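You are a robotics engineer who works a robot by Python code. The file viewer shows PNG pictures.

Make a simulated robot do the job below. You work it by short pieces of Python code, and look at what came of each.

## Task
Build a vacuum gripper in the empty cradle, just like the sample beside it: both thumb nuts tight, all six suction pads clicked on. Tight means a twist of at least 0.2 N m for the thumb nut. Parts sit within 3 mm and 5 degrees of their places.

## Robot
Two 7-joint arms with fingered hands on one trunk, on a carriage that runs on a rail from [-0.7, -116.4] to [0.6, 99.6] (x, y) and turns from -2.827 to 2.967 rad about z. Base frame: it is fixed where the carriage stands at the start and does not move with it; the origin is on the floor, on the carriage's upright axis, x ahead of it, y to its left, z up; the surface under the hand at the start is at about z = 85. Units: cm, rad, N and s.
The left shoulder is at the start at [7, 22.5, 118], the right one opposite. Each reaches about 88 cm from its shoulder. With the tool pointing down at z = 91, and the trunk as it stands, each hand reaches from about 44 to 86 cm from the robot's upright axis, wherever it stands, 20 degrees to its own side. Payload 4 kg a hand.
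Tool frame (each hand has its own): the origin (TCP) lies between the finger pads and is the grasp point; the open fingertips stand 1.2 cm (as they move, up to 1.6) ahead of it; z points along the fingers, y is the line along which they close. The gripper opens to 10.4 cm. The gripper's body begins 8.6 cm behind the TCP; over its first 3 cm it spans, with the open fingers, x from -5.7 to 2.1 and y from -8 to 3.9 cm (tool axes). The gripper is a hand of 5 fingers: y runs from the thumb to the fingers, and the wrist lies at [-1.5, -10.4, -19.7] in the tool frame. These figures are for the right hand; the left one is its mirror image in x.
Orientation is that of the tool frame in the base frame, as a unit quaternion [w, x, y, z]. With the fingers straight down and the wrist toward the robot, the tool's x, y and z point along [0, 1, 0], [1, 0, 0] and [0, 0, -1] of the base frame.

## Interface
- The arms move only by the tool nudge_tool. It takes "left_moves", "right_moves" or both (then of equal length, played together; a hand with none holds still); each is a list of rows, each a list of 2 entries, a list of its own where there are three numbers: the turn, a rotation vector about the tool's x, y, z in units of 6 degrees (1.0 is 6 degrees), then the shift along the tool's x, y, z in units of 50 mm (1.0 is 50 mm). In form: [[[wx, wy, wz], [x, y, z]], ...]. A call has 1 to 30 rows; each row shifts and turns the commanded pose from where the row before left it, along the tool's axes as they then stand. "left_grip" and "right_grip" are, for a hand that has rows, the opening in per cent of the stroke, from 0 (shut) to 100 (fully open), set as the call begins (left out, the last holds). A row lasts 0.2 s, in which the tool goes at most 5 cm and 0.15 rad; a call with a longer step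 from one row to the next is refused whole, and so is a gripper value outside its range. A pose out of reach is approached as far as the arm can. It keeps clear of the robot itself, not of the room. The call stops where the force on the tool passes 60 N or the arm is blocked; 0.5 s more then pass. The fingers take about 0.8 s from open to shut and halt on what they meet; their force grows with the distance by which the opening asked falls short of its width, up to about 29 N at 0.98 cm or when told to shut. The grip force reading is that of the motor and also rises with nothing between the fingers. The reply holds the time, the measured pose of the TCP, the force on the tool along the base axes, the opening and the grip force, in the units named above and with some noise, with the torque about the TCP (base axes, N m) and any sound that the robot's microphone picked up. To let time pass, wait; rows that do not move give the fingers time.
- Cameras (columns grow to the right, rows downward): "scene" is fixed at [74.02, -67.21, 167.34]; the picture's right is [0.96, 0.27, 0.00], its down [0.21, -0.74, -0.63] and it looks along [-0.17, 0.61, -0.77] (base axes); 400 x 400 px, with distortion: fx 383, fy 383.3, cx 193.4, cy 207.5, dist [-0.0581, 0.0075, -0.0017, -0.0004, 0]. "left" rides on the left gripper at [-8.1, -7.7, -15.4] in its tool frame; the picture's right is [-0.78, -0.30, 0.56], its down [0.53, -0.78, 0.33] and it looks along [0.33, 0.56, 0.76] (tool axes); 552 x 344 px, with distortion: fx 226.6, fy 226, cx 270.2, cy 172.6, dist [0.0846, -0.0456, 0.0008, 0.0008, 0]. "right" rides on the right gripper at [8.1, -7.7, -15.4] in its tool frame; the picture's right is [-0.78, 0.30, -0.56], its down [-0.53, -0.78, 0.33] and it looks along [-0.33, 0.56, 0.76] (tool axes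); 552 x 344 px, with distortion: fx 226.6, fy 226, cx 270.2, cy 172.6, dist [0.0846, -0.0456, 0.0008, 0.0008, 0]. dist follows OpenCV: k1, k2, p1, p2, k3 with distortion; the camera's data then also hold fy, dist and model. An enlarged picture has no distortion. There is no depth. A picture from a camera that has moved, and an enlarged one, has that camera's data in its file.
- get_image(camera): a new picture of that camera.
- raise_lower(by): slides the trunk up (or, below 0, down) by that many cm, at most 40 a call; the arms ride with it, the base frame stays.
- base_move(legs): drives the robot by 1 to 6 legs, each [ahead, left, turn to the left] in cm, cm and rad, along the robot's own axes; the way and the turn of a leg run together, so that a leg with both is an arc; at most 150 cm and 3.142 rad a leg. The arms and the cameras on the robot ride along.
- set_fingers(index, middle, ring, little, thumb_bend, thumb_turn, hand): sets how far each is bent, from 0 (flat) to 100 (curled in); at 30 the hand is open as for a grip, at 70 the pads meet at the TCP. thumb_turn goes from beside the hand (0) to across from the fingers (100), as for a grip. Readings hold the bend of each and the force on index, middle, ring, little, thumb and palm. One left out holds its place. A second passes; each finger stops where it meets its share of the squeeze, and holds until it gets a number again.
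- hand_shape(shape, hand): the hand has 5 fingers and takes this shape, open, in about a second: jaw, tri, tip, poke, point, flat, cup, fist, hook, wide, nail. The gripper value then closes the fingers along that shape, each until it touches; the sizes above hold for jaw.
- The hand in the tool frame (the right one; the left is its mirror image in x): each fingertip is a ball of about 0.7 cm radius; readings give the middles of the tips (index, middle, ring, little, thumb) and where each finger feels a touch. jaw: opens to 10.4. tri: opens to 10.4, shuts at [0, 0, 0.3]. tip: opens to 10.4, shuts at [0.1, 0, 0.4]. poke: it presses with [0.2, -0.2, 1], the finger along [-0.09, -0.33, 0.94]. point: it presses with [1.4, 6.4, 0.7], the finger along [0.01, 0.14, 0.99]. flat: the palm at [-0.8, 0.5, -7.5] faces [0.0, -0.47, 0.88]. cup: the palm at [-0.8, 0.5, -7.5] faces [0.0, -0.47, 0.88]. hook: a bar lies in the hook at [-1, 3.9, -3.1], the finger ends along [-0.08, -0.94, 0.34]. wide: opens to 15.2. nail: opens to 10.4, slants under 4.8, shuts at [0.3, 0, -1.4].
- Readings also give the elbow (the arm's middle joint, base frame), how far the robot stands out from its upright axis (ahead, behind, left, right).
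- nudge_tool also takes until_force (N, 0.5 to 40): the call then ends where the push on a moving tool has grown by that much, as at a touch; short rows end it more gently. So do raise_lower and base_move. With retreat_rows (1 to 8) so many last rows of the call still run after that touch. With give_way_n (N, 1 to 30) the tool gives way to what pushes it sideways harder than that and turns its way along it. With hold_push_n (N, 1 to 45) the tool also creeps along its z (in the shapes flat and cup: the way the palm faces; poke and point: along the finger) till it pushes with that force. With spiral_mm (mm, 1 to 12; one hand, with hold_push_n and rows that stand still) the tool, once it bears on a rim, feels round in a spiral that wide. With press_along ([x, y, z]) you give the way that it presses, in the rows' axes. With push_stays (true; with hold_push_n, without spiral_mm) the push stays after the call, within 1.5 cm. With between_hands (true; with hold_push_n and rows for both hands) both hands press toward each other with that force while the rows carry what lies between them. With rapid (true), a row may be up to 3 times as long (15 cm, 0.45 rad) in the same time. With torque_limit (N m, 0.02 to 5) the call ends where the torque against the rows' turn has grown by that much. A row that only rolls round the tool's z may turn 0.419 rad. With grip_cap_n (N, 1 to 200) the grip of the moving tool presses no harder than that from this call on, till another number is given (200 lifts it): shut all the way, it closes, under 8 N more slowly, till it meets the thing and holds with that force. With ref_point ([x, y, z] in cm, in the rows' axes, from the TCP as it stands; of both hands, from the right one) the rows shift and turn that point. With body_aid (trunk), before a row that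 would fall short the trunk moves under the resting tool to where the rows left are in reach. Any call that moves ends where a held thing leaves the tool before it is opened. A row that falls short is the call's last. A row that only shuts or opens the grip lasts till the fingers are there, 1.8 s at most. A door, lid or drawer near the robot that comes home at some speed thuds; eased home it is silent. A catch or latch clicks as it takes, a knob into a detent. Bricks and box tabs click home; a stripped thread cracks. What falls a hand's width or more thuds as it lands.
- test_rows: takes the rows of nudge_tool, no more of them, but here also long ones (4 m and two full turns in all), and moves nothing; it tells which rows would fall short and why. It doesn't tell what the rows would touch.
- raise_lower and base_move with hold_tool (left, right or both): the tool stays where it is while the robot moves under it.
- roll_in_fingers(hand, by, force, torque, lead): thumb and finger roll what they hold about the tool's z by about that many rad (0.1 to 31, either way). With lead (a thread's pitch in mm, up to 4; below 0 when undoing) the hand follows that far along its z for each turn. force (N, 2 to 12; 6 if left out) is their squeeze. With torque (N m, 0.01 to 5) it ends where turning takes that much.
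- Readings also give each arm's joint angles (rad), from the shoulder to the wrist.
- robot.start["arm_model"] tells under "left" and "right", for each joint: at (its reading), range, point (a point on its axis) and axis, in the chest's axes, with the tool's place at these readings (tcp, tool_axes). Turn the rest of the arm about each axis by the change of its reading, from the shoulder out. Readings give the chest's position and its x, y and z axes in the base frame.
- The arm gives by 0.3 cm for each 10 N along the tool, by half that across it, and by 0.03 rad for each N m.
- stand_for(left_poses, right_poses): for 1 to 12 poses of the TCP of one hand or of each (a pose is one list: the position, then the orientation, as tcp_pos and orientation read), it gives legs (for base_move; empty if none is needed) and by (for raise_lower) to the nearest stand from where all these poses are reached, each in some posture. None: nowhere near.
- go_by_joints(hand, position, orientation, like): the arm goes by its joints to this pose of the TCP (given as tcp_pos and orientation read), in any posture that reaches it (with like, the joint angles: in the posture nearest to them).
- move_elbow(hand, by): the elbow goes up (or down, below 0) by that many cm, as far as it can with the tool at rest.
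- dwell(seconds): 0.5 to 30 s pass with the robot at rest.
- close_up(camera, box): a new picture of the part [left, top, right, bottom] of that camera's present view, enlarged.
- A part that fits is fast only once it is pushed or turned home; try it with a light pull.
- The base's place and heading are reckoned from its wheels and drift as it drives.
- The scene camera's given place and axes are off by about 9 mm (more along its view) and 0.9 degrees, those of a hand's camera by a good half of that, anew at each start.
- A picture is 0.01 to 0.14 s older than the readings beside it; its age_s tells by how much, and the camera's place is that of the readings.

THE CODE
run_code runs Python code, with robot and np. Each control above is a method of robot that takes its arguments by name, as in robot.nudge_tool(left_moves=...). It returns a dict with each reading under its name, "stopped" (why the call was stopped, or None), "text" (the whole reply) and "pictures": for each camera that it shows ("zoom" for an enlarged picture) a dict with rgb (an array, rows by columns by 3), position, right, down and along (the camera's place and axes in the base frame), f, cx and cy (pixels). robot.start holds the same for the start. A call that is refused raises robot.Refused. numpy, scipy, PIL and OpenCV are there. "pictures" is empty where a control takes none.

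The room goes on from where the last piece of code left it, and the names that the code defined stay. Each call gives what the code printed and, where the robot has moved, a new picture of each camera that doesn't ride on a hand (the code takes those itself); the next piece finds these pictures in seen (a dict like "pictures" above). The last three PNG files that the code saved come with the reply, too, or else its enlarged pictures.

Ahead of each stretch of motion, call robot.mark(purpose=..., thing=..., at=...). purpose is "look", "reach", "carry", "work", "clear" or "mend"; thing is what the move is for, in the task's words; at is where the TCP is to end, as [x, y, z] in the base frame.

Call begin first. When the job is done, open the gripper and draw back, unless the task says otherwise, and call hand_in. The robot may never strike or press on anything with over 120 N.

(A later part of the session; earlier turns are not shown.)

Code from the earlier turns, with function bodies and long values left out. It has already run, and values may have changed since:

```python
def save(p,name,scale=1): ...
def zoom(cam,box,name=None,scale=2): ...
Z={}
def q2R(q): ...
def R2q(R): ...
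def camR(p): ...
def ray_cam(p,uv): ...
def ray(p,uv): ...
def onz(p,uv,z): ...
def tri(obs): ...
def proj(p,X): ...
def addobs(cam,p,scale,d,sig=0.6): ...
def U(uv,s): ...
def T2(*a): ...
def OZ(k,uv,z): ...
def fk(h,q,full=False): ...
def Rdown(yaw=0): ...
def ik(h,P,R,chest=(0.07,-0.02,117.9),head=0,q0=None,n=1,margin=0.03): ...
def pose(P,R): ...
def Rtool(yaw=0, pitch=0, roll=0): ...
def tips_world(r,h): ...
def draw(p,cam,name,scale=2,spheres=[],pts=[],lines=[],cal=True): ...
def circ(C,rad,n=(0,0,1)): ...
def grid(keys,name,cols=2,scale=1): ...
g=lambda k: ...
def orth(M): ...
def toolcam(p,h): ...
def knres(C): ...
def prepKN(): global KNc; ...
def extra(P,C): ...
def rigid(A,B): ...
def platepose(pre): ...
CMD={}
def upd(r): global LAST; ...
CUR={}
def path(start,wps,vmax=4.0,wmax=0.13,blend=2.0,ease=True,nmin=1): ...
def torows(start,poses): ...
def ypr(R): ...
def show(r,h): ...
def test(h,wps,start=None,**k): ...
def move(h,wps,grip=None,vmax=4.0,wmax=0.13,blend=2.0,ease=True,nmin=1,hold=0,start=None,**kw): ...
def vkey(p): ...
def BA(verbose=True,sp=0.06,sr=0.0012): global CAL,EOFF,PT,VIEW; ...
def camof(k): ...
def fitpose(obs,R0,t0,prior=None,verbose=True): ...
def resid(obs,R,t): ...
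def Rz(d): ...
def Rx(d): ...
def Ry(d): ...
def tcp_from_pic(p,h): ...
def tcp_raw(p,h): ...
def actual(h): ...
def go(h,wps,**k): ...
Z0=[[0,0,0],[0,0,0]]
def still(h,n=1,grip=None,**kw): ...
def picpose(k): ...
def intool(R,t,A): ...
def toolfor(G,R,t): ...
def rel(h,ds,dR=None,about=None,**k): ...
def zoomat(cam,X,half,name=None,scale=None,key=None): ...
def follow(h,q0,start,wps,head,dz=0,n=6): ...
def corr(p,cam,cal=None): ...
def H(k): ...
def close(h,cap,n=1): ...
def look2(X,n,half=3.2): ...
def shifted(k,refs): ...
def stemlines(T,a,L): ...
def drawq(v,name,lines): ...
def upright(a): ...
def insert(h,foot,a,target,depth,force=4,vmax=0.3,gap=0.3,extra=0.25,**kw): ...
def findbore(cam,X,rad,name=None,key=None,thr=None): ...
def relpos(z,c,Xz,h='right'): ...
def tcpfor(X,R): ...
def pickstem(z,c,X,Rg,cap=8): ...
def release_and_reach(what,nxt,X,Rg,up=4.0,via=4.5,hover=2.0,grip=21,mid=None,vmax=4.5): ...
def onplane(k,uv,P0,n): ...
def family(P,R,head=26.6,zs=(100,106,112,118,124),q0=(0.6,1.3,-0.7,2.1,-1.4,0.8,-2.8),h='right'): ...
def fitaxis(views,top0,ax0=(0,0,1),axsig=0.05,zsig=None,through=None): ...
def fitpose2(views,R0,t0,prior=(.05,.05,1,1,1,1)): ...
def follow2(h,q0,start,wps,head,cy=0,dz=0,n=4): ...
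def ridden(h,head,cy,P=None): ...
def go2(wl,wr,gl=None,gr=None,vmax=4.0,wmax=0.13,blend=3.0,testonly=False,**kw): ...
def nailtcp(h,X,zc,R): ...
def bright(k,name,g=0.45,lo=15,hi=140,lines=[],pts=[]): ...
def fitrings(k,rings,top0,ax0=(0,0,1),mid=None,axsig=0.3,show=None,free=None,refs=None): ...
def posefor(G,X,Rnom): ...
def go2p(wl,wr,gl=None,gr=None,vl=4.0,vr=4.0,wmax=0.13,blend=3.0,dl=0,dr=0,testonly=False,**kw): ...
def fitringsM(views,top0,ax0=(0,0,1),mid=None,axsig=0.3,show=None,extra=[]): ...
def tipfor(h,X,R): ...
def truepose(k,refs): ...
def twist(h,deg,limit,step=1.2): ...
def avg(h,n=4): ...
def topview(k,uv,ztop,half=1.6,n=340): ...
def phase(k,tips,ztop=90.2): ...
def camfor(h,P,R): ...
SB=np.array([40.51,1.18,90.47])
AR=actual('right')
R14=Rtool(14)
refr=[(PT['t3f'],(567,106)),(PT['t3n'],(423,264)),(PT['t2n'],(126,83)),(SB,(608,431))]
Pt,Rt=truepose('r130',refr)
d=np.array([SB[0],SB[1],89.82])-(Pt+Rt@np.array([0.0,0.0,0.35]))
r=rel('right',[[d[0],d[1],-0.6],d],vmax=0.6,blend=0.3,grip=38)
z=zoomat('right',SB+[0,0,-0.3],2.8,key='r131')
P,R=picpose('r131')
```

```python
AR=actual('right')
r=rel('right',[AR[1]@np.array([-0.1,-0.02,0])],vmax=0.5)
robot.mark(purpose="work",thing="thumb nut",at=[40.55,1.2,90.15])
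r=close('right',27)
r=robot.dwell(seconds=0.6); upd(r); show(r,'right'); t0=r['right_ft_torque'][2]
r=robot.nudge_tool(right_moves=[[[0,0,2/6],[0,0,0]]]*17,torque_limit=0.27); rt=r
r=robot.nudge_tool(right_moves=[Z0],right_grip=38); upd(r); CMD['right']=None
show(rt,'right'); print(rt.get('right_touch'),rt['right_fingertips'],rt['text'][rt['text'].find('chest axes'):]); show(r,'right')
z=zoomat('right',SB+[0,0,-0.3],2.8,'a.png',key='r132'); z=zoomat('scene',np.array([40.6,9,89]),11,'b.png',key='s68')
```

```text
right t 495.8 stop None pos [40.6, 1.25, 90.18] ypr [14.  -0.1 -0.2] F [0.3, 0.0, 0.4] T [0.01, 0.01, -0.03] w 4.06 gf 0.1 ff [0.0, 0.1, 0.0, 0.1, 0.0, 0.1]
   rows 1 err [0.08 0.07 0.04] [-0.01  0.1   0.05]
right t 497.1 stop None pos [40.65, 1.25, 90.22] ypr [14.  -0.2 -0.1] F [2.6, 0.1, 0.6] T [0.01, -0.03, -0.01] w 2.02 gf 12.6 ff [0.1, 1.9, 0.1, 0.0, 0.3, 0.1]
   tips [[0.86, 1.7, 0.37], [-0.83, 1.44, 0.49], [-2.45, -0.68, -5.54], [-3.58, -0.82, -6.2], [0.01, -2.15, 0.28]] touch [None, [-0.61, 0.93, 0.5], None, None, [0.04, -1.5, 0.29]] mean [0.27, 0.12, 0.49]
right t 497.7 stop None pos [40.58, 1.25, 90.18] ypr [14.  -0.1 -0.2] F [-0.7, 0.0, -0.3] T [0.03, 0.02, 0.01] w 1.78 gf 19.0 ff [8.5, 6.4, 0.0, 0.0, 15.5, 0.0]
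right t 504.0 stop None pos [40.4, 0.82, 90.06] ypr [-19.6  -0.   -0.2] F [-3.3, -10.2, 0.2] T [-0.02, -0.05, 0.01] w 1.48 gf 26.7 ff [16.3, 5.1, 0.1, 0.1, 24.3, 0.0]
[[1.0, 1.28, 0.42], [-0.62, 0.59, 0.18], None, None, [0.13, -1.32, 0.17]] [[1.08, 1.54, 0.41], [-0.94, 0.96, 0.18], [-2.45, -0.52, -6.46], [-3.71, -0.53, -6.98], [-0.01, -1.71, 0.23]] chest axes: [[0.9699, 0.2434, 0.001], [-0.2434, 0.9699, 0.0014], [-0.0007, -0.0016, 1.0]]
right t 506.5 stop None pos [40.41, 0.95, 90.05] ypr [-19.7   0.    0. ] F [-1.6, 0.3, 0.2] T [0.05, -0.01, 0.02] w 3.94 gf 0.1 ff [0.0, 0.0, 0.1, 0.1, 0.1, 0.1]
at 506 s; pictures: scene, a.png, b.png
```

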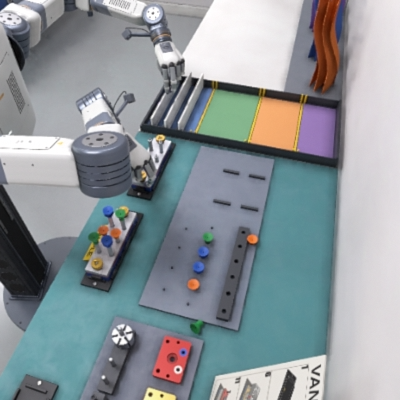

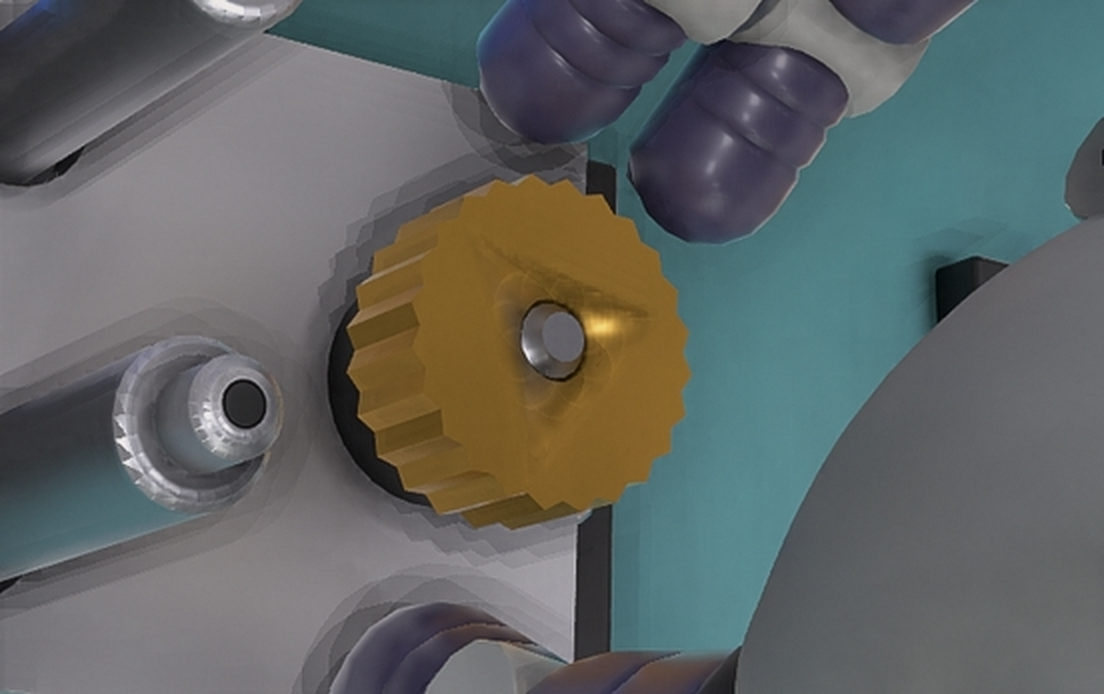

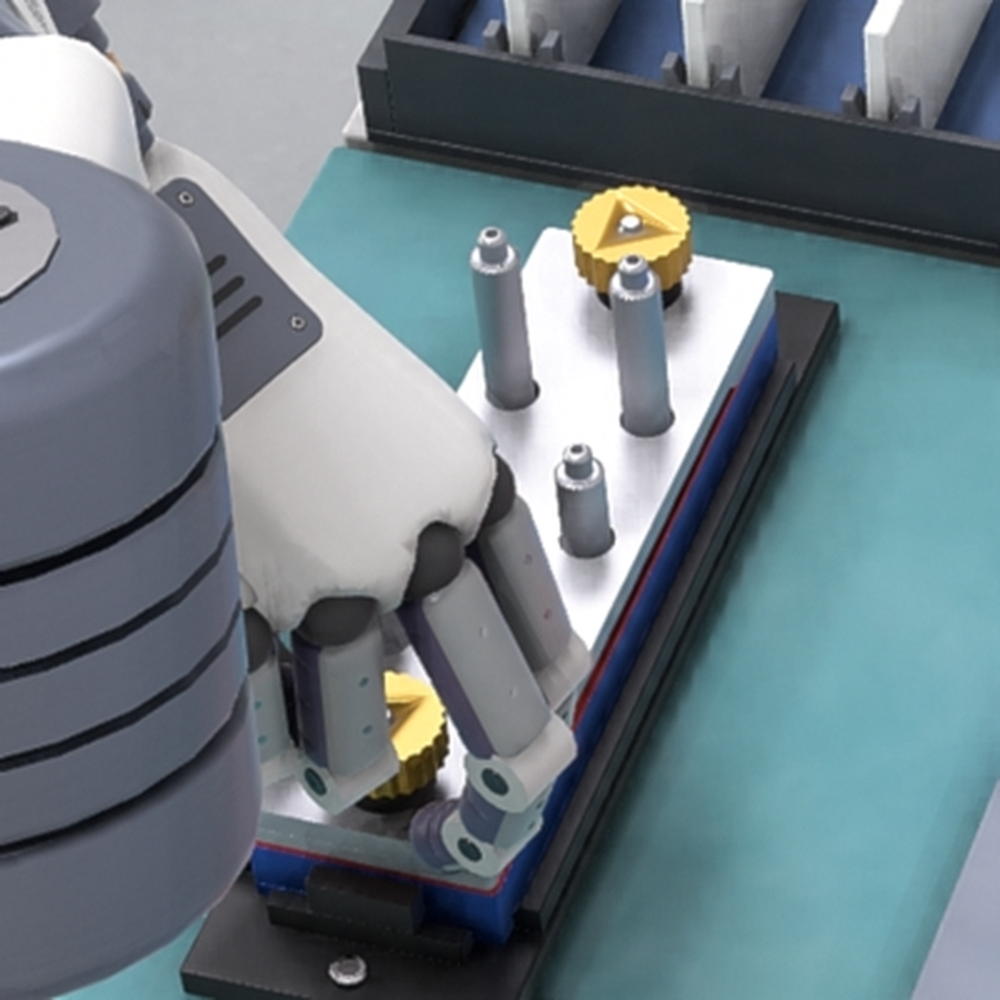

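```python
phase('r129',[(514,162),(554,164),(594,178),(630,203),(660,235),(685,277),(701,323),(707,372),(703,420),(689,462),(667,499),(636,526),(560,543)])
phase('r131',[(526,181),(563,181),(598,192),(629,212),(657,243),(691,317),(698,362),(696,404),(685,446),(665,478),(638,503),(568,519)])
phase('r132',[(497,180),(533,174),(568,180),(602,195),(633,220),(658,252),(677,290),(689,332),(692,375),(686,416),(671,452),(646,481),(616,502),(580,510)])
grid([topview('r129',(551,350),90.2),topview('r131',(561,346),90.2),topview('r132',(554,340),90.2)],'a.png',cols=3)
```

```text
r129 centre [40.53  1.2   1.36] phase 6.1 [-0.4 -0.2 -0.4 -0.3  0.4  0.  -0.  -0.3 -0.6 -0.2  0.1  0.4  1.7]
r131 centre [40.61  1.17  1.36] phase 5.8 [-0.1 -0.9 -0.8  0.1 -0.   1.4  0.5  0.5 -0.5 -0.2 -0.1 -0. ]
r132 centre [40.62  1.18  1.36] phase -3.5 [ 0.3 -0.3  0.   0.2  0.2  0.5  0.5  0.2 -0.1 -0.1  0.1 -0.4 -0.5 -0.8]
at 506 s; pictures: a.png
```

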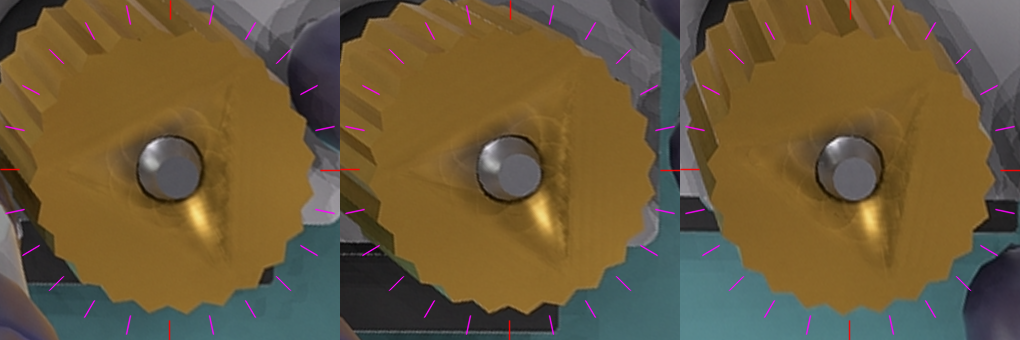

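```python
robot.mark(purpose="work",thing="thumb nut",at=[40.55,1.35,90.15])
r=go('right',[(np.array([40.56,1.36,90.15]),R14)],vmax=1.5,wmax=0.12)
r=still('right',1,grip=0,grip_cap_n=27)
T0,F0=avg('right',3)
z=zoomat('right',SB+[0,0,-0.3],2.8,key='r133'); P,R=picpose('r133')
draw(z,'right','a.png',2,lines=[circ(P+R@np.array([0,0,-0.08]),1.36)])
```

```text
right t 508.1 stop None pos [40.71, 1.59, 90.3] ypr [14.  -0.2 -0. ] F [0.5, 0.1, -0.6] T [0.0, 0.02, 0.04] w 3.94 gf 0.1 ff [0.1, 0.0, 0.1, 0.0, 0.0, 0.0]
   rows 7 err [0.15 0.23 0.15] [ 0.02 -0.16 -0.03]
right t 510.1 stop None pos [40.63, 1.73, 90.16] ypr [14.  -0.1  0.1] F [-4.0, 3.7, 0.2] T [-0.01, -0.04, 0.1] w 1.12 gf 27.3 ff [8.8, 14.8, 0.0, 0.0, 22.8, 0.2]
   tips [[1.22, 0.3, 0.21], [-1.25, 1.33, 0.5], [-2.45, -0.69, -6.15], [-3.6, -0.8, -6.77], [0.01, -1.88, 0.38]] touch [[0.82, 0.22, 0.18], [-1.05, 1.01, 0.34], None, None, [-0.09, -1.52, 0.31]] mean [-0.43, 0.92, 0.02]
Tz [0.1, 0.07, 0.05] mean T [ 0.017 -0.01   0.073] F [-4.16  9.27 -0.3 ] ff [24.1 20.5  0.   0.  23.6  0. ]
 tips [[0.75, 0.61, 0.35], [-1.25, 1.33, 0.5], [-0.03, -1.85, 0.26]] touch [[0.37, 0.49, 0.31], [-1.1, 0.99, 0.39], [-0.21, -1.38, 0.32]]
at 512 s; pictures: scene, a.png
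```

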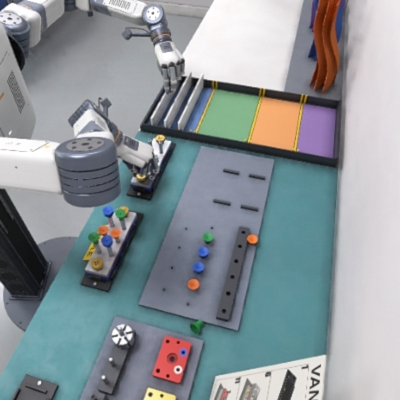

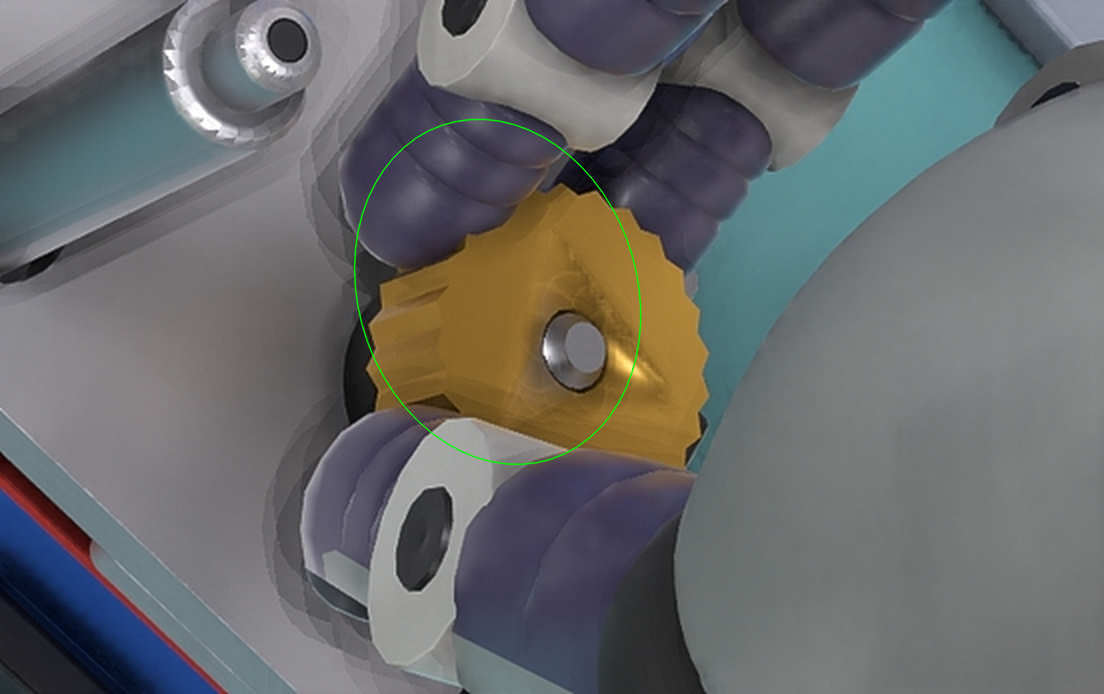

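```python
robot.mark(purpose="mend",thing="thumb nut",at=[40.55,1.25,90.15])
r=still('right',1,grip=38)
r=rel('right',[[-0.14,-0.32,-0.08]],vmax=0.5,hold=1)
z=zoomat('right',SB+[0,0,-0.3],2.8,key='r134'); P,R=picpose('r134')
draw(z,'right','a.png',2,lines=[circ(P+R@np.array([0,0,-0.08]),1.36)])
z=zoomat('right',SB+[0,1.5,0.3],5.0,'b.png',key='r135'); z=zoomat('left',SB+[0,0,0],3.5,'c.png',key='l135'); print(r['right_fingertips'])
```

```text
right t 513.8 stop None pos [40.57, 2.07, 90.25] ypr [14.1 -0.1  0.2] F [0.7, -0.2, 0.4] T [0.01, 0.03, 0.0] w 4.1 gf 0.0 ff [0.0, 0.1, 0.1, 0.0, 0.1, 0.0]
   tips [[0.93, 2.68, 0.34], [-0.93, 2.62, 0.38], [-2.51, -0.63, -5.83], [-3.7, -0.82, -6.39], [0.02, -2.78, 0.28]] touch None mean [-0.25, 0.1, -0.02]
right t 514.5 stop None pos [40.58, 1.39, 90.29] ypr [14.1 -0.1  0.2] F [0.3, 0.9, 0.6] T [0.02, 0.03, -0.02] w 4.1 gf 0.1 ff [0.0, 0.1, 0.0, 0.0, 0.1, 0.0]
   rows 2 err [ 0.22 -0.22  0.21] [-0.04  0.04  0.  ]
[[0.93, 2.68, 0.34], [-0.93, 2.62, 0.38], [-2.53, -0.68, -5.62], [-3.56, -0.77, -6.18], [0.02, -2.78, 0.28]]
at 514 s; pictures: scene, a.png, b.png, c.png
```

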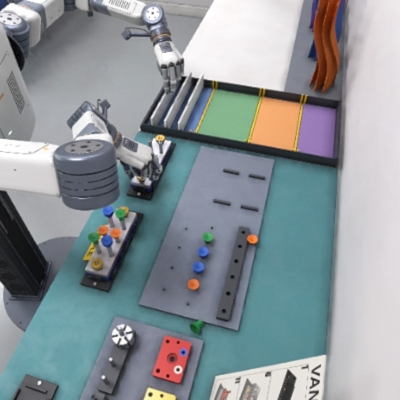

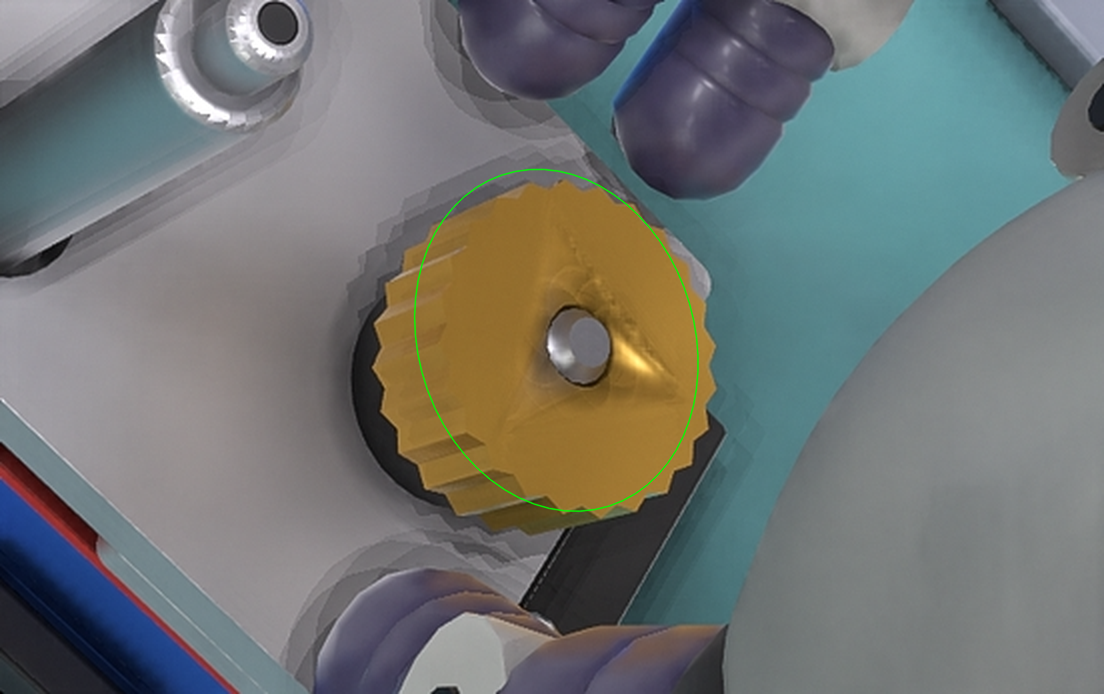

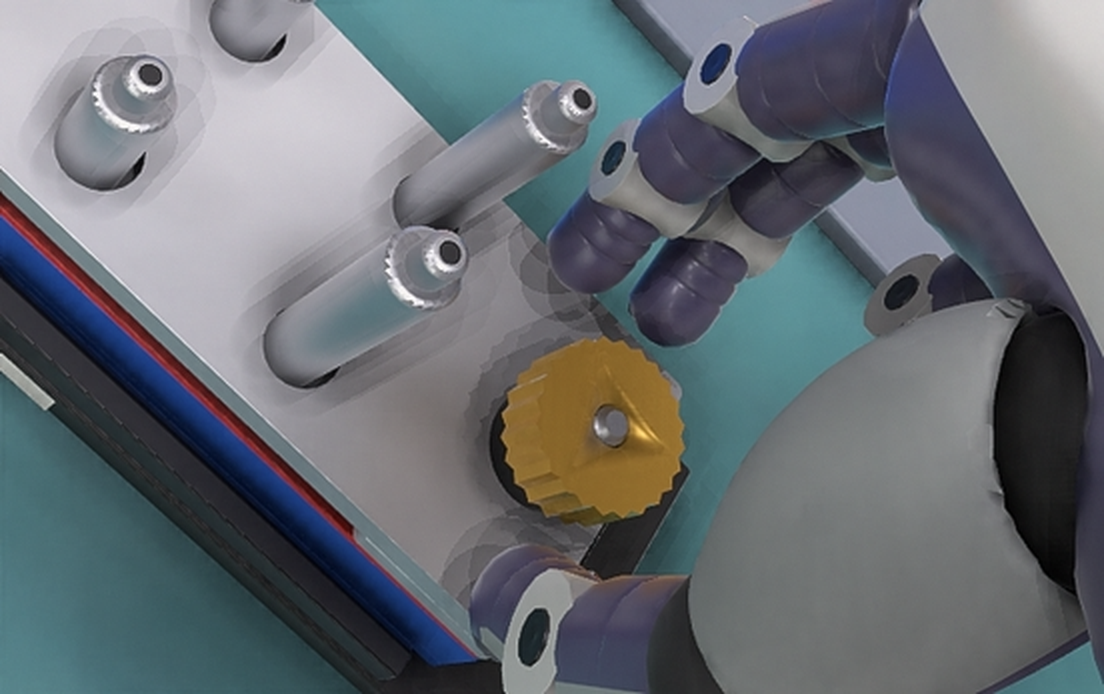

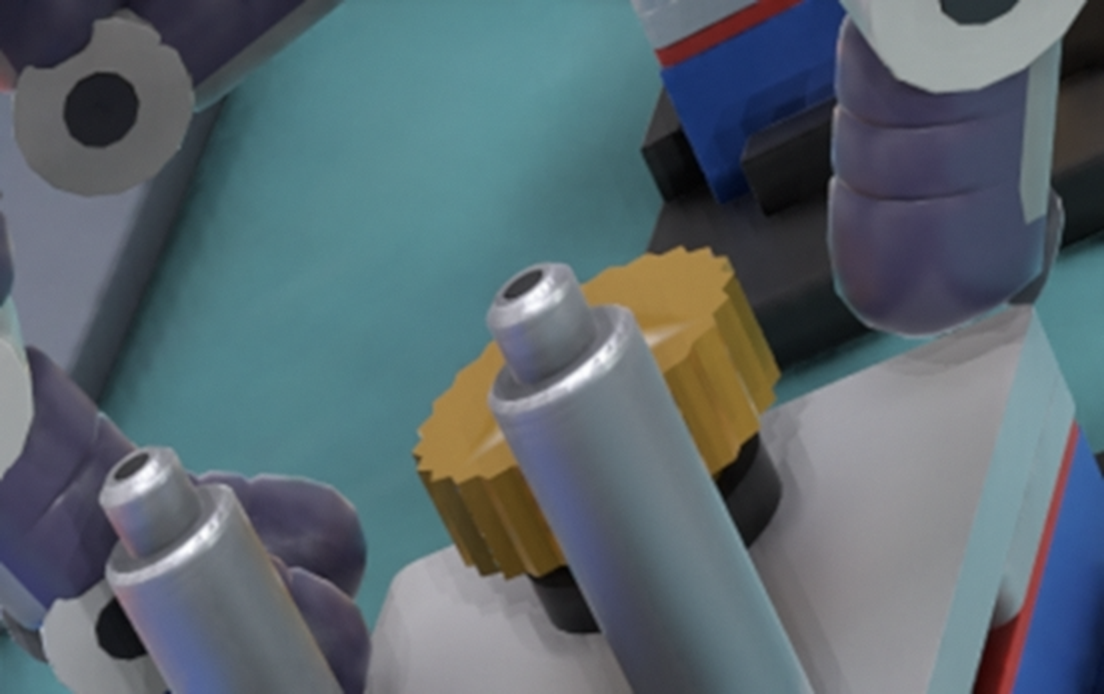

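```python
refr=[(PT['t3f'],(579,99)),(PT['t3n'],(449,251)),(PT['t2n'],(150,74)),(SB,(615,425))]
Pt,Rt=truepose('r135',refr); print(Pt,'nut top in tool',Rt.T@(np.array([SB[0],SB[1],90.25])-Pt))
ql,_=shifted('l135',[(PT['t3n'],(523,283)),(PT['t3f'],(131,466))])
tp=Pt+np.array(LAST['right_fingertips'])@Rt.T
draw(dict(Z['l135'],**{n:ql[n] for n in ['position','right','down','along']}),'left','a.png',2,spheres=[(tp[0],0.68),(tp[1],0.68),(tp[4],0.75)],lines=[circ([SB[0],SB[1],90.25],1.36),circ([SB[0],SB[1],89.32],1.36)],cal=False)
phase('r134',[(526,183),(563,179),(600,186),(637,209),(667,234),(692,266),(707,305),(716,349),(717,393),(709,434),(692,468),(667,494),(636,513),(600,518)])
```

```text
r135 shift [-0.168  0.049  0.102]
[40.465  1.329 90.256] nut top in tool [-0.156  0.008  0.006]
   l135 shift [-0.013  0.022  0.031]
r134 centre [40.74  1.06  1.36] phase -3.6 [ 2.3  1.6  1.  -1.  -0.8 -0.3  0.3 -0.3 -0.9 -1.  -0.5 -0.  -0.1 -0.1]
at 514 s; pictures: a.png
```

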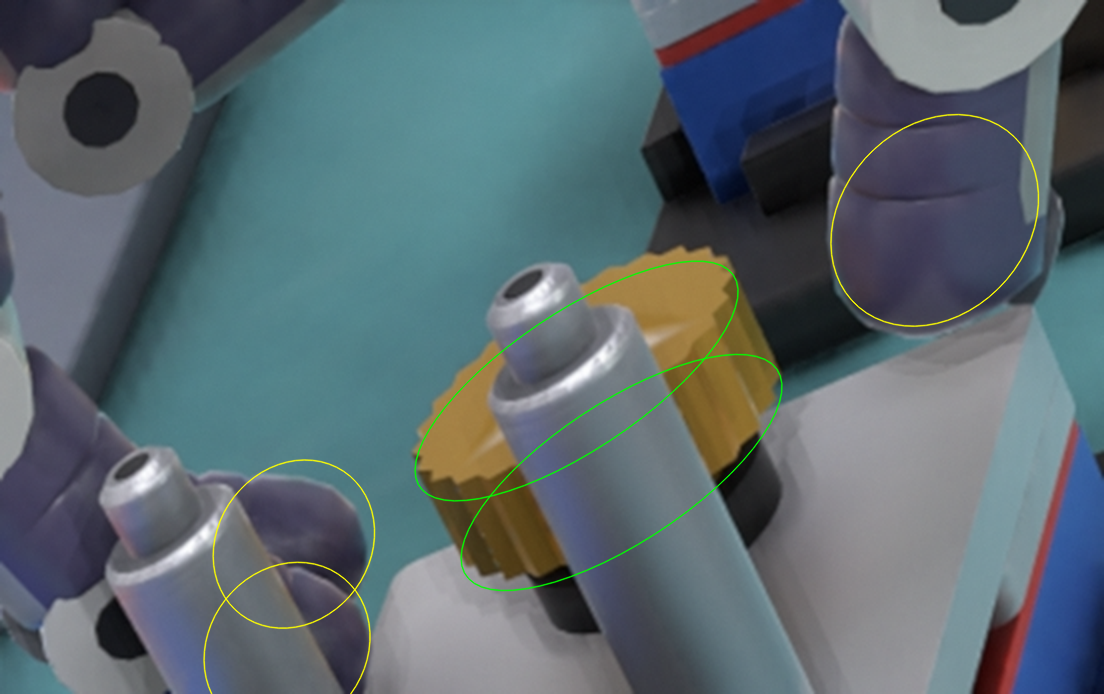

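```python
robot.mark(purpose="work",thing="thumb nut",at=[40.55,1.3,90.2])
r=still('right',1,grip=0,grip_cap_n=24)
T0,F0=avg('right',2)
z=zoomat('right',SB+[0,0,-0.3],2.8,key='r136'); P,R=picpose('r136')
draw(z,'right','a.png',2,lines=[circ(P+R@np.array([0,0,-0.12]),1.36)])
```

```text
right t 516.6 stop None pos [40.57, 1.39, 90.29] ypr [14.2 -0.1  0.2] F [-1.0, 3.8, -0.5] T [-0.01, 0.01, 0.04] w 1.81 gf 23.9 ff [8.3, 9.6, 0.0, 0.0, 17.5, 0.1]
   tips [[0.88, 1.24, 0.43], [-0.84, 1.61, 0.42], [-2.47, -0.59, -6.4], [-3.59, -0.73, -6.95], [0.11, -1.94, 0.32]] touch [[0.62, 0.99, 0.41], [-0.7, 1.1, 0.33], None, None, [0.03, -1.42, 0.31]] mean [-0.02, 1.06, 0.1]
Tz [-0.03, -0.05] mean T [ 0.01  -0.025 -0.04 ] F [-1.12  3.47 -0.01] ff [10.8 13.6  0.   0.  22.   0. ]
 tips [[0.88, 1.24, 0.43], [-0.84, 1.61, 0.42], [0.07, -1.79, 0.14]] touch [[0.67, 0.99, 0.46], [-0.57, 1.03, 0.34], [-0.05, -1.44, 0.25]]
at 518 s; pictures: scene, a.png
```

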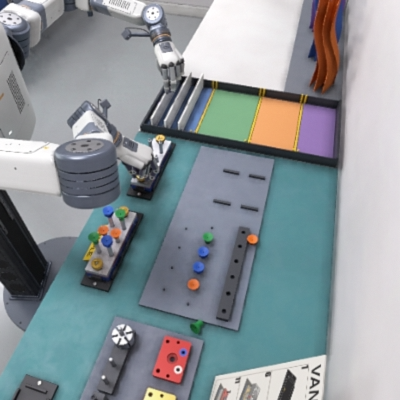

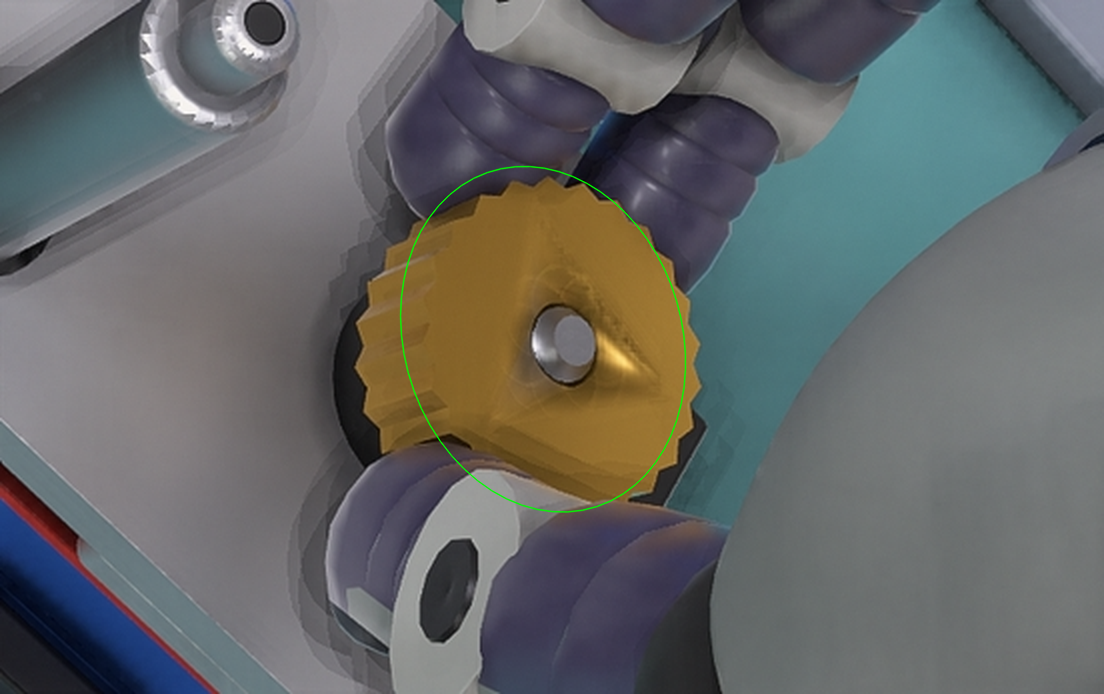

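```python
log=[]; dx=0.0; tq=-0.04; done=False
for i,deg in enumerate([12,8,6,6,4]):
    n=deg//2
    r=robot.nudge_tool(right_moves=[[[0,0,2/6],[dx/n/5,0,0]]]*n,torque_limit=max(0.08,0.33-tq),grip_cap_n=27); upd(r)
    Fx=float(CUR['right'][1][:,0]@np.array(r['right_wrist_force'])); t=r['right_ft_torque'][2]
    log.append((r['time_s'],deg,round(dx,2),r['stopped'],t,round(Fx,1),r['right_tcp_pos'],r['right_finger forces'],[r['right_fingertips'][j] for j in (0,1,4)]))
    if t>=0.26 or r['stopped'] or abs(Fx)>8 or t<tq-0.06: break
    tq=t; dx=float(np.clip((1.5-Fx)*0.03,-0.12,0.15))
r=robot.nudge_tool(right_moves=[Z0],right_grip=38); upd(r); CMD['right']=None
for l in log: print(l)
show(r,'right')
z=zoomat('right',SB+[0,0,-0.3],2.8,'a.png',key='r137'); z=zoomat('scene',np.array([40.6,9,89]),11,'b.png',key='s69')
```

```text
(519.1, 12, 0.0, None, 0.15, 8.0, [40.67, 1.68, 90.33], [14.4, 14.4, 0.1, 0.0, 23.8, 0.0], [[0.84, 1.21, 0.47], [-0.92, 1.57, 0.42], [-0.28, -1.81, 0.15]])
right t 521.6 stop None pos [40.59, 1.57, 90.15] ypr [ 2.7 -0.2  0.6] F [-0.4, -0.5, 0.3] T [0.0, -0.01, 0.01] w 3.93 gf 0.1 ff [0.0, 0.1, 0.1, 0.0, 0.0, 0.0]
at 522 s; pictures: scene, a.png, b.png
```

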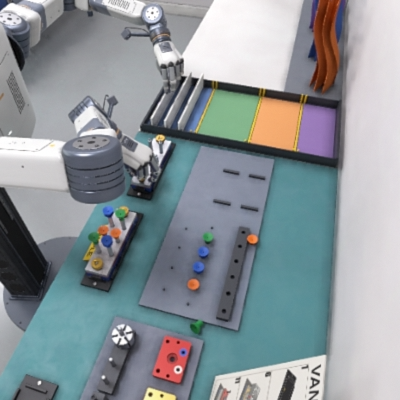

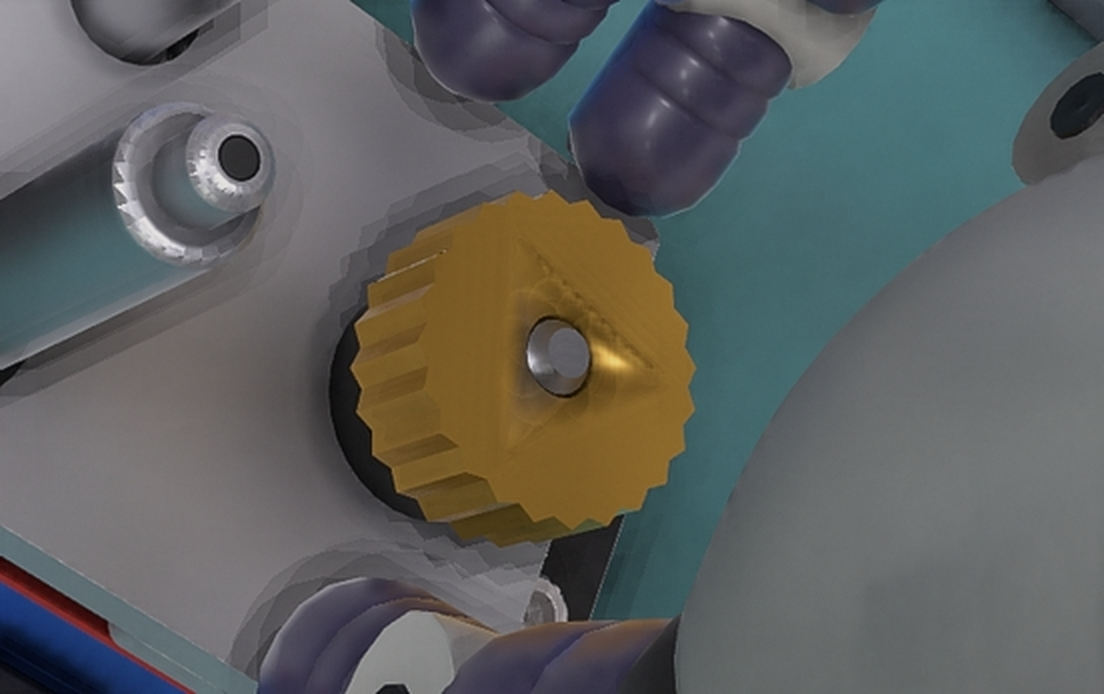

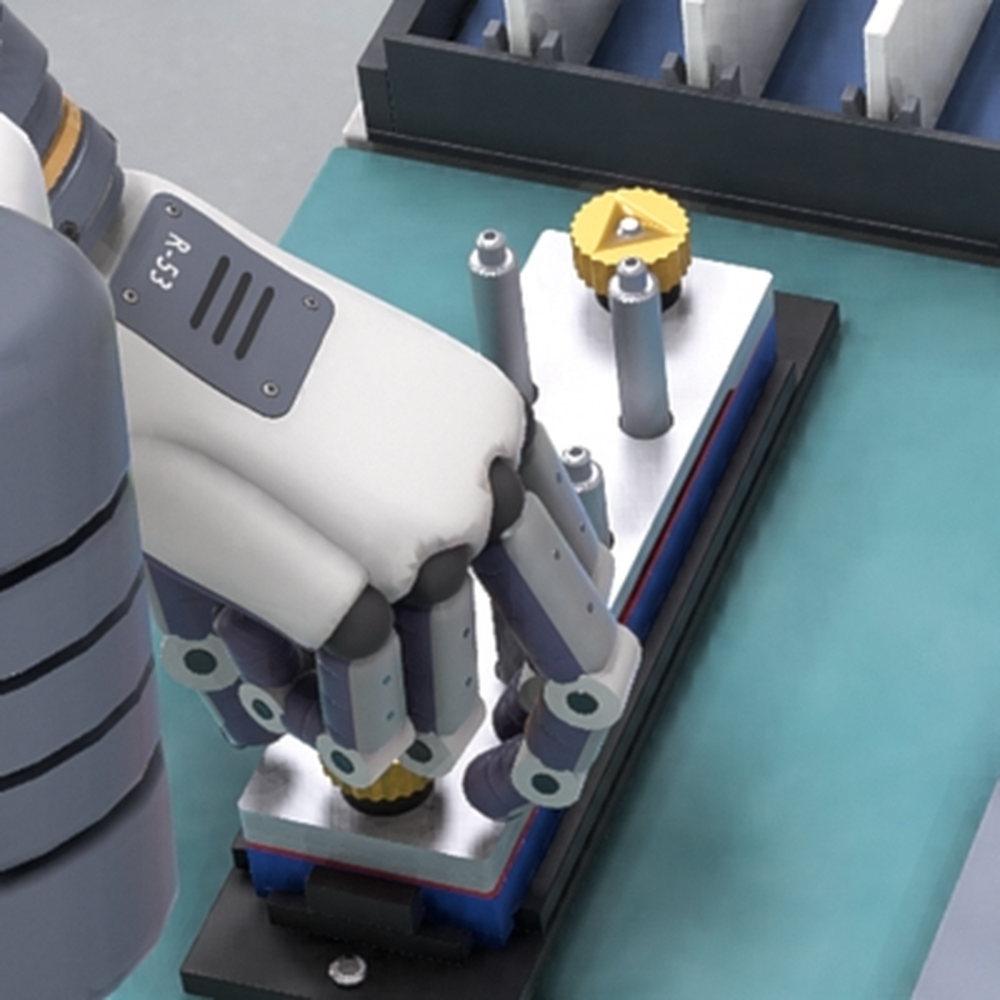

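```python
def nutintool(key):
    z=zoomat('right',SB+[0,0,-0.1],2.8,key=key); P,R=picpose(key); q=corr(z,'right')
    im=np.asarray(z['rgb']).astype(float); grey=(np.abs(im[...,0]-im[...,2])<14)&(im.mean(2)>70)
    yy,xx=np.mgrid[:im.shape[0],:im.shape[1]]; m=grey&((xx-im.shape[1]/2)**2+(yy-im.shape[0]/2)**2<38**2)
    c=np.array([xx[m].mean(),yy[m].mean()]); X=onz(q,c,P[2]+0.12+(90.26-0.5*(P[2]+CUR['right'][0][2])))
    draw(z,'right','a.png',2,pts=[X],lines=[circ(P+R@np.array([0,0,-0.12]),1.36)]); print('nut in tool',R.T@(X-P)); return R.T@(X-P)
print(nutintool('r138'))
r=rel('right',[[0.0,-0.12,0.0]],vmax=0.5,hold=1)
c=nutintool('r139')
```

```text
nut in tool [-0.277  0.016 -0.305]
[-0.277  0.016 -0.305]
right t 522.9 stop None pos [40.62, 1.07, 90.26] ypr [ 1.9 -0.1 -0.1] F [0.3, -0.1, -0.2] T [-0.02, 0.0, -0.03] w 3.93 gf 0.0 ff [0.0, 0.0, 0.1, 0.0, 0.1, 0.0]
   rows 2 err [ 0.19 -0.38  0.21] [-0.74  0.14 -0.79]
nut in tool [ 0.117 -0.023 -0.151]
at 523 s; pictures: scene, a.png
```

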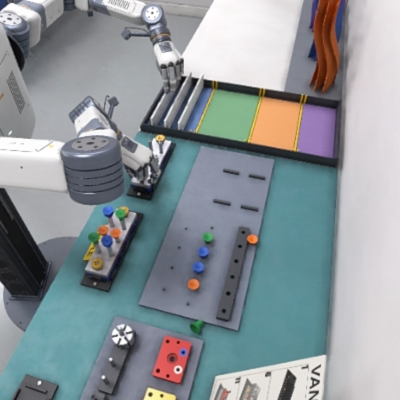

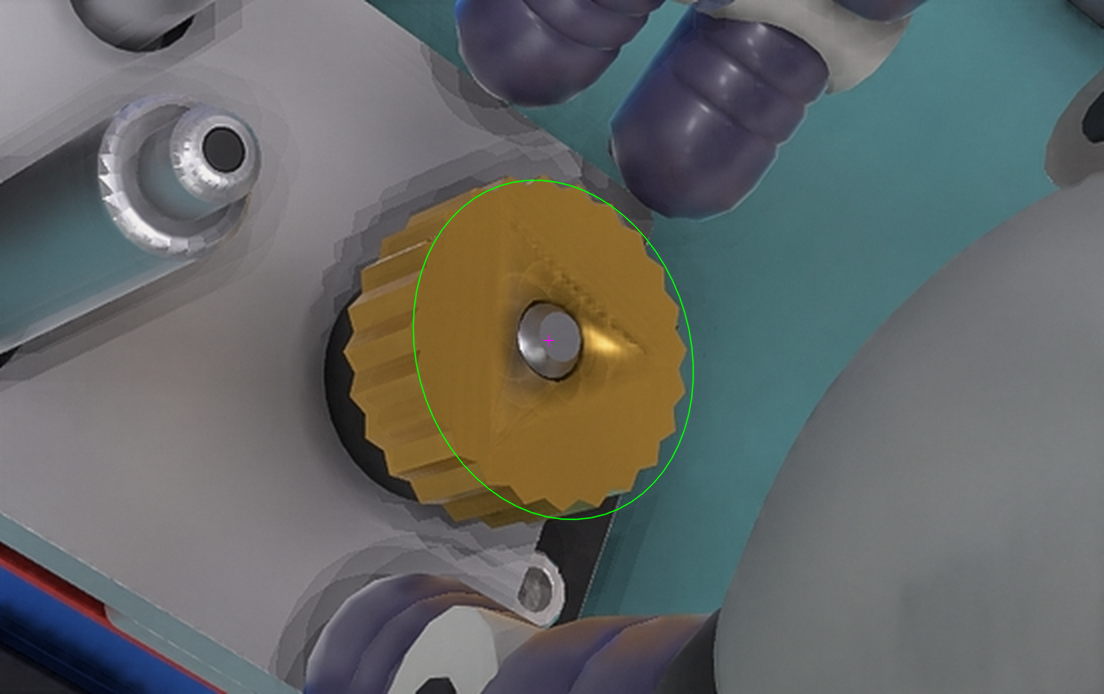

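```python
r=still('right',1,grip=0,grip_cap_n=28)
r=robot.dwell(seconds=1.0); upd(r); show(r,'right')
log=[]; dx=0.12; tq=r['right_ft_torque'][2]
for i,deg in enumerate([14,6,4,4,4]):
    n=deg//2
    r=robot.nudge_tool(right_moves=[[[0,0,2/6],[dx/n/5,0,0]]]*n); upd(r)
    Fx=float(CUR['right'][1][:,0]@np.array(r['right_wrist_force'])); t=r['right_ft_torque'][2]
    log.append((r['time_s'],deg,round(dx,2),r['stopped'],t,round(Fx,1),r['right_tcp_pos'],r['right_finger forces'],[r['right_fingertips'][j] for j in (0,1,4)]))
    if t>=0.26 or r['stopped'] or abs(Fx)>13 or t<tq-0.07: break
    tq=t; dx=0.05
r=robot.nudge_tool(right_moves=[Z0],right_grip=38); upd(r); CMD['right']=None
for l in log: print(l)
show(r,'right')
z=zoomat('right',SB+[0,0,-0.3],2.8,'a.png',key='r140'); z=zoomat('scene',np.array([40.6,9,89]),11,'b.png',key='s70')
```

```text
right t 524.3 stop None pos [40.59, 1.19, 90.3] ypr [ 1.9 -0.1 -0.1] F [-1.8, -0.6, 0.5] T [0.0, -0.04, -0.03] w 1.83 gf 28.1 ff [10.9, 11.8, 0.0, 0.0, 22.7, 0.0]
   tips [[0.82, 1.64, 0.44], [-0.93, 1.45, 0.41], [-2.51, -0.74, -5.84], [-3.58, -0.78, -6.27], [0.05, -1.83, 0.36]] touch [[0.69, 1.24, 0.48], [-0.57, 0.99, 0.43], None, None, [0.04, -1.35, 0.31]] mean [-0.25, 0.22, -0.13]
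right t 525.3 stop None pos [40.61, 1.17, 90.32] ypr [ 1.8  0.1 -0.1] F [-2.7, -0.8, 0.6] T [0.06, 0.02, -0.05] w 1.46 gf 28.4 ff [12.4, 14.3, 0.1, 0.0, 27.7, 0.0]
(527.1, 14, 0.12, None, 0.07, -4.6, [40.56, 1.16, 90.29], [19.5, 20.8, 0.0, 0.0, 27.9, 0.0], [[1.0, 1.44, 0.39], [-1.04, 1.25, 0.33], [-0.2, -1.7, 0.34]])
(528.1, 6, 0.05, None, 0.03, -5.3, [40.57, 1.17, 90.29], [16.4, 13.1, 0.1, 0.1, 28.7, 0.1], [[0.81, 1.57, 0.46], [-0.85, 1.24, 0.36], [-0.29, -1.71, 0.29]])
(528.9, 4, 0.05, None, 0.16, -5.2, [40.56, 1.18, 90.26], [16.8, 11.2, 0.1, 0.1, 29.9, 0.0], [[0.81, 1.57, 0.46], [-0.85, 1.24, 0.36], [-0.29, -1.71, 0.29]])
(530.0, 4, 0.05, None, 0.27, -6.5, [40.55, 1.19, 90.28], [18.0, 11.7, 0.1, 0.0, 30.7, 0.0], [[0.73, 1.63, 0.35], [-0.85, 1.24, 0.36], [-0.29, -1.71, 0.29]])
right t 531.9 stop None pos [40.45, 1.18, 90.21] ypr [-25.7  -0.3   0.1] F [-0.6, -0.2, 0.2] T [0.02, -0.01, 0.01] w 4.04 gf 0.0 ff [0.1, 0.0, 0.1, 0.0, 0.0, 0.1]
at 532 s; pictures: scene, a.png, b.png
```

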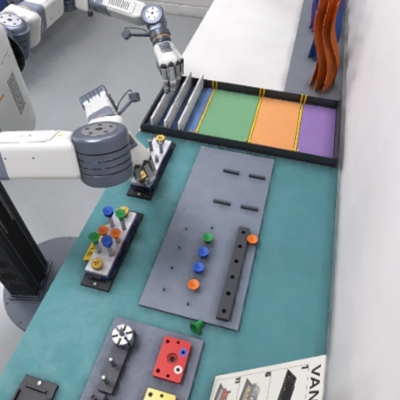

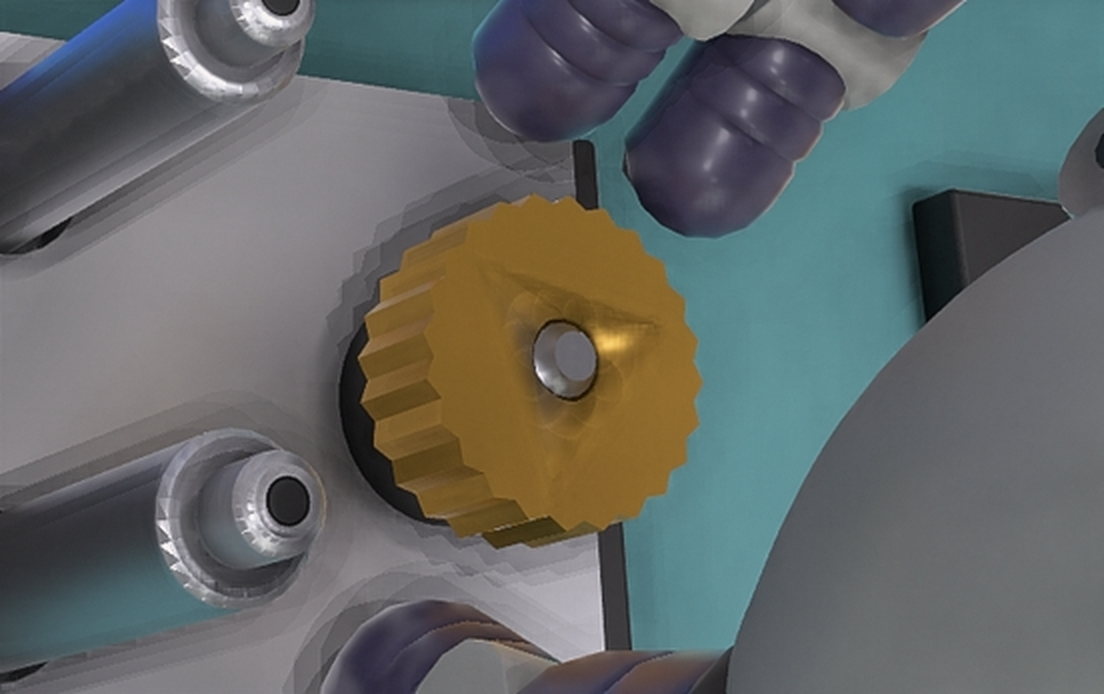

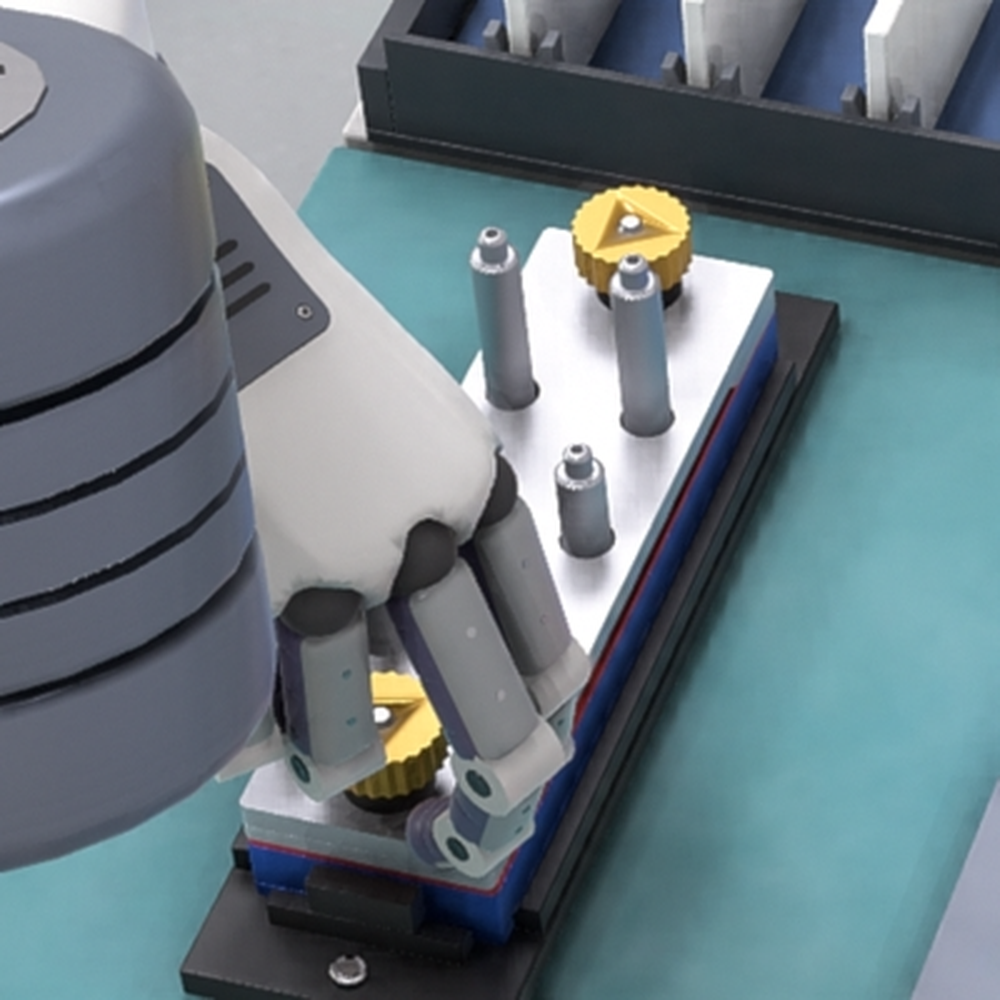

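```python
phase('r140',[(500,201),(534,193),(569,196),(603,209),(636,232),(664,263),(685,299),(698,340),(703,383),(700,425),(687,463),(666,495),(637,519),(603,531),(565,532)])
z=zoomat('left',np.array([62.7,-19,87.3]),7,'a.png',key='l141')
z=zoomat('scene',np.array([67,-21,87.0]),16,'b.png',key='s71')
z=zoomat('scene',np.array([66,-34.3,86.0]),4,'c.png',key='s72')
```

```text
r140 centre [40.47  1.11  1.37] phase -5.6 [-0.5 -0.3  0.   0.4  0.  -0.2  0.2  0.3  0.2  0.2  0.2  0.2 -0.1 -0.1 -0.5]
at 532 s; pictures: a.png, b.png, c.png
```

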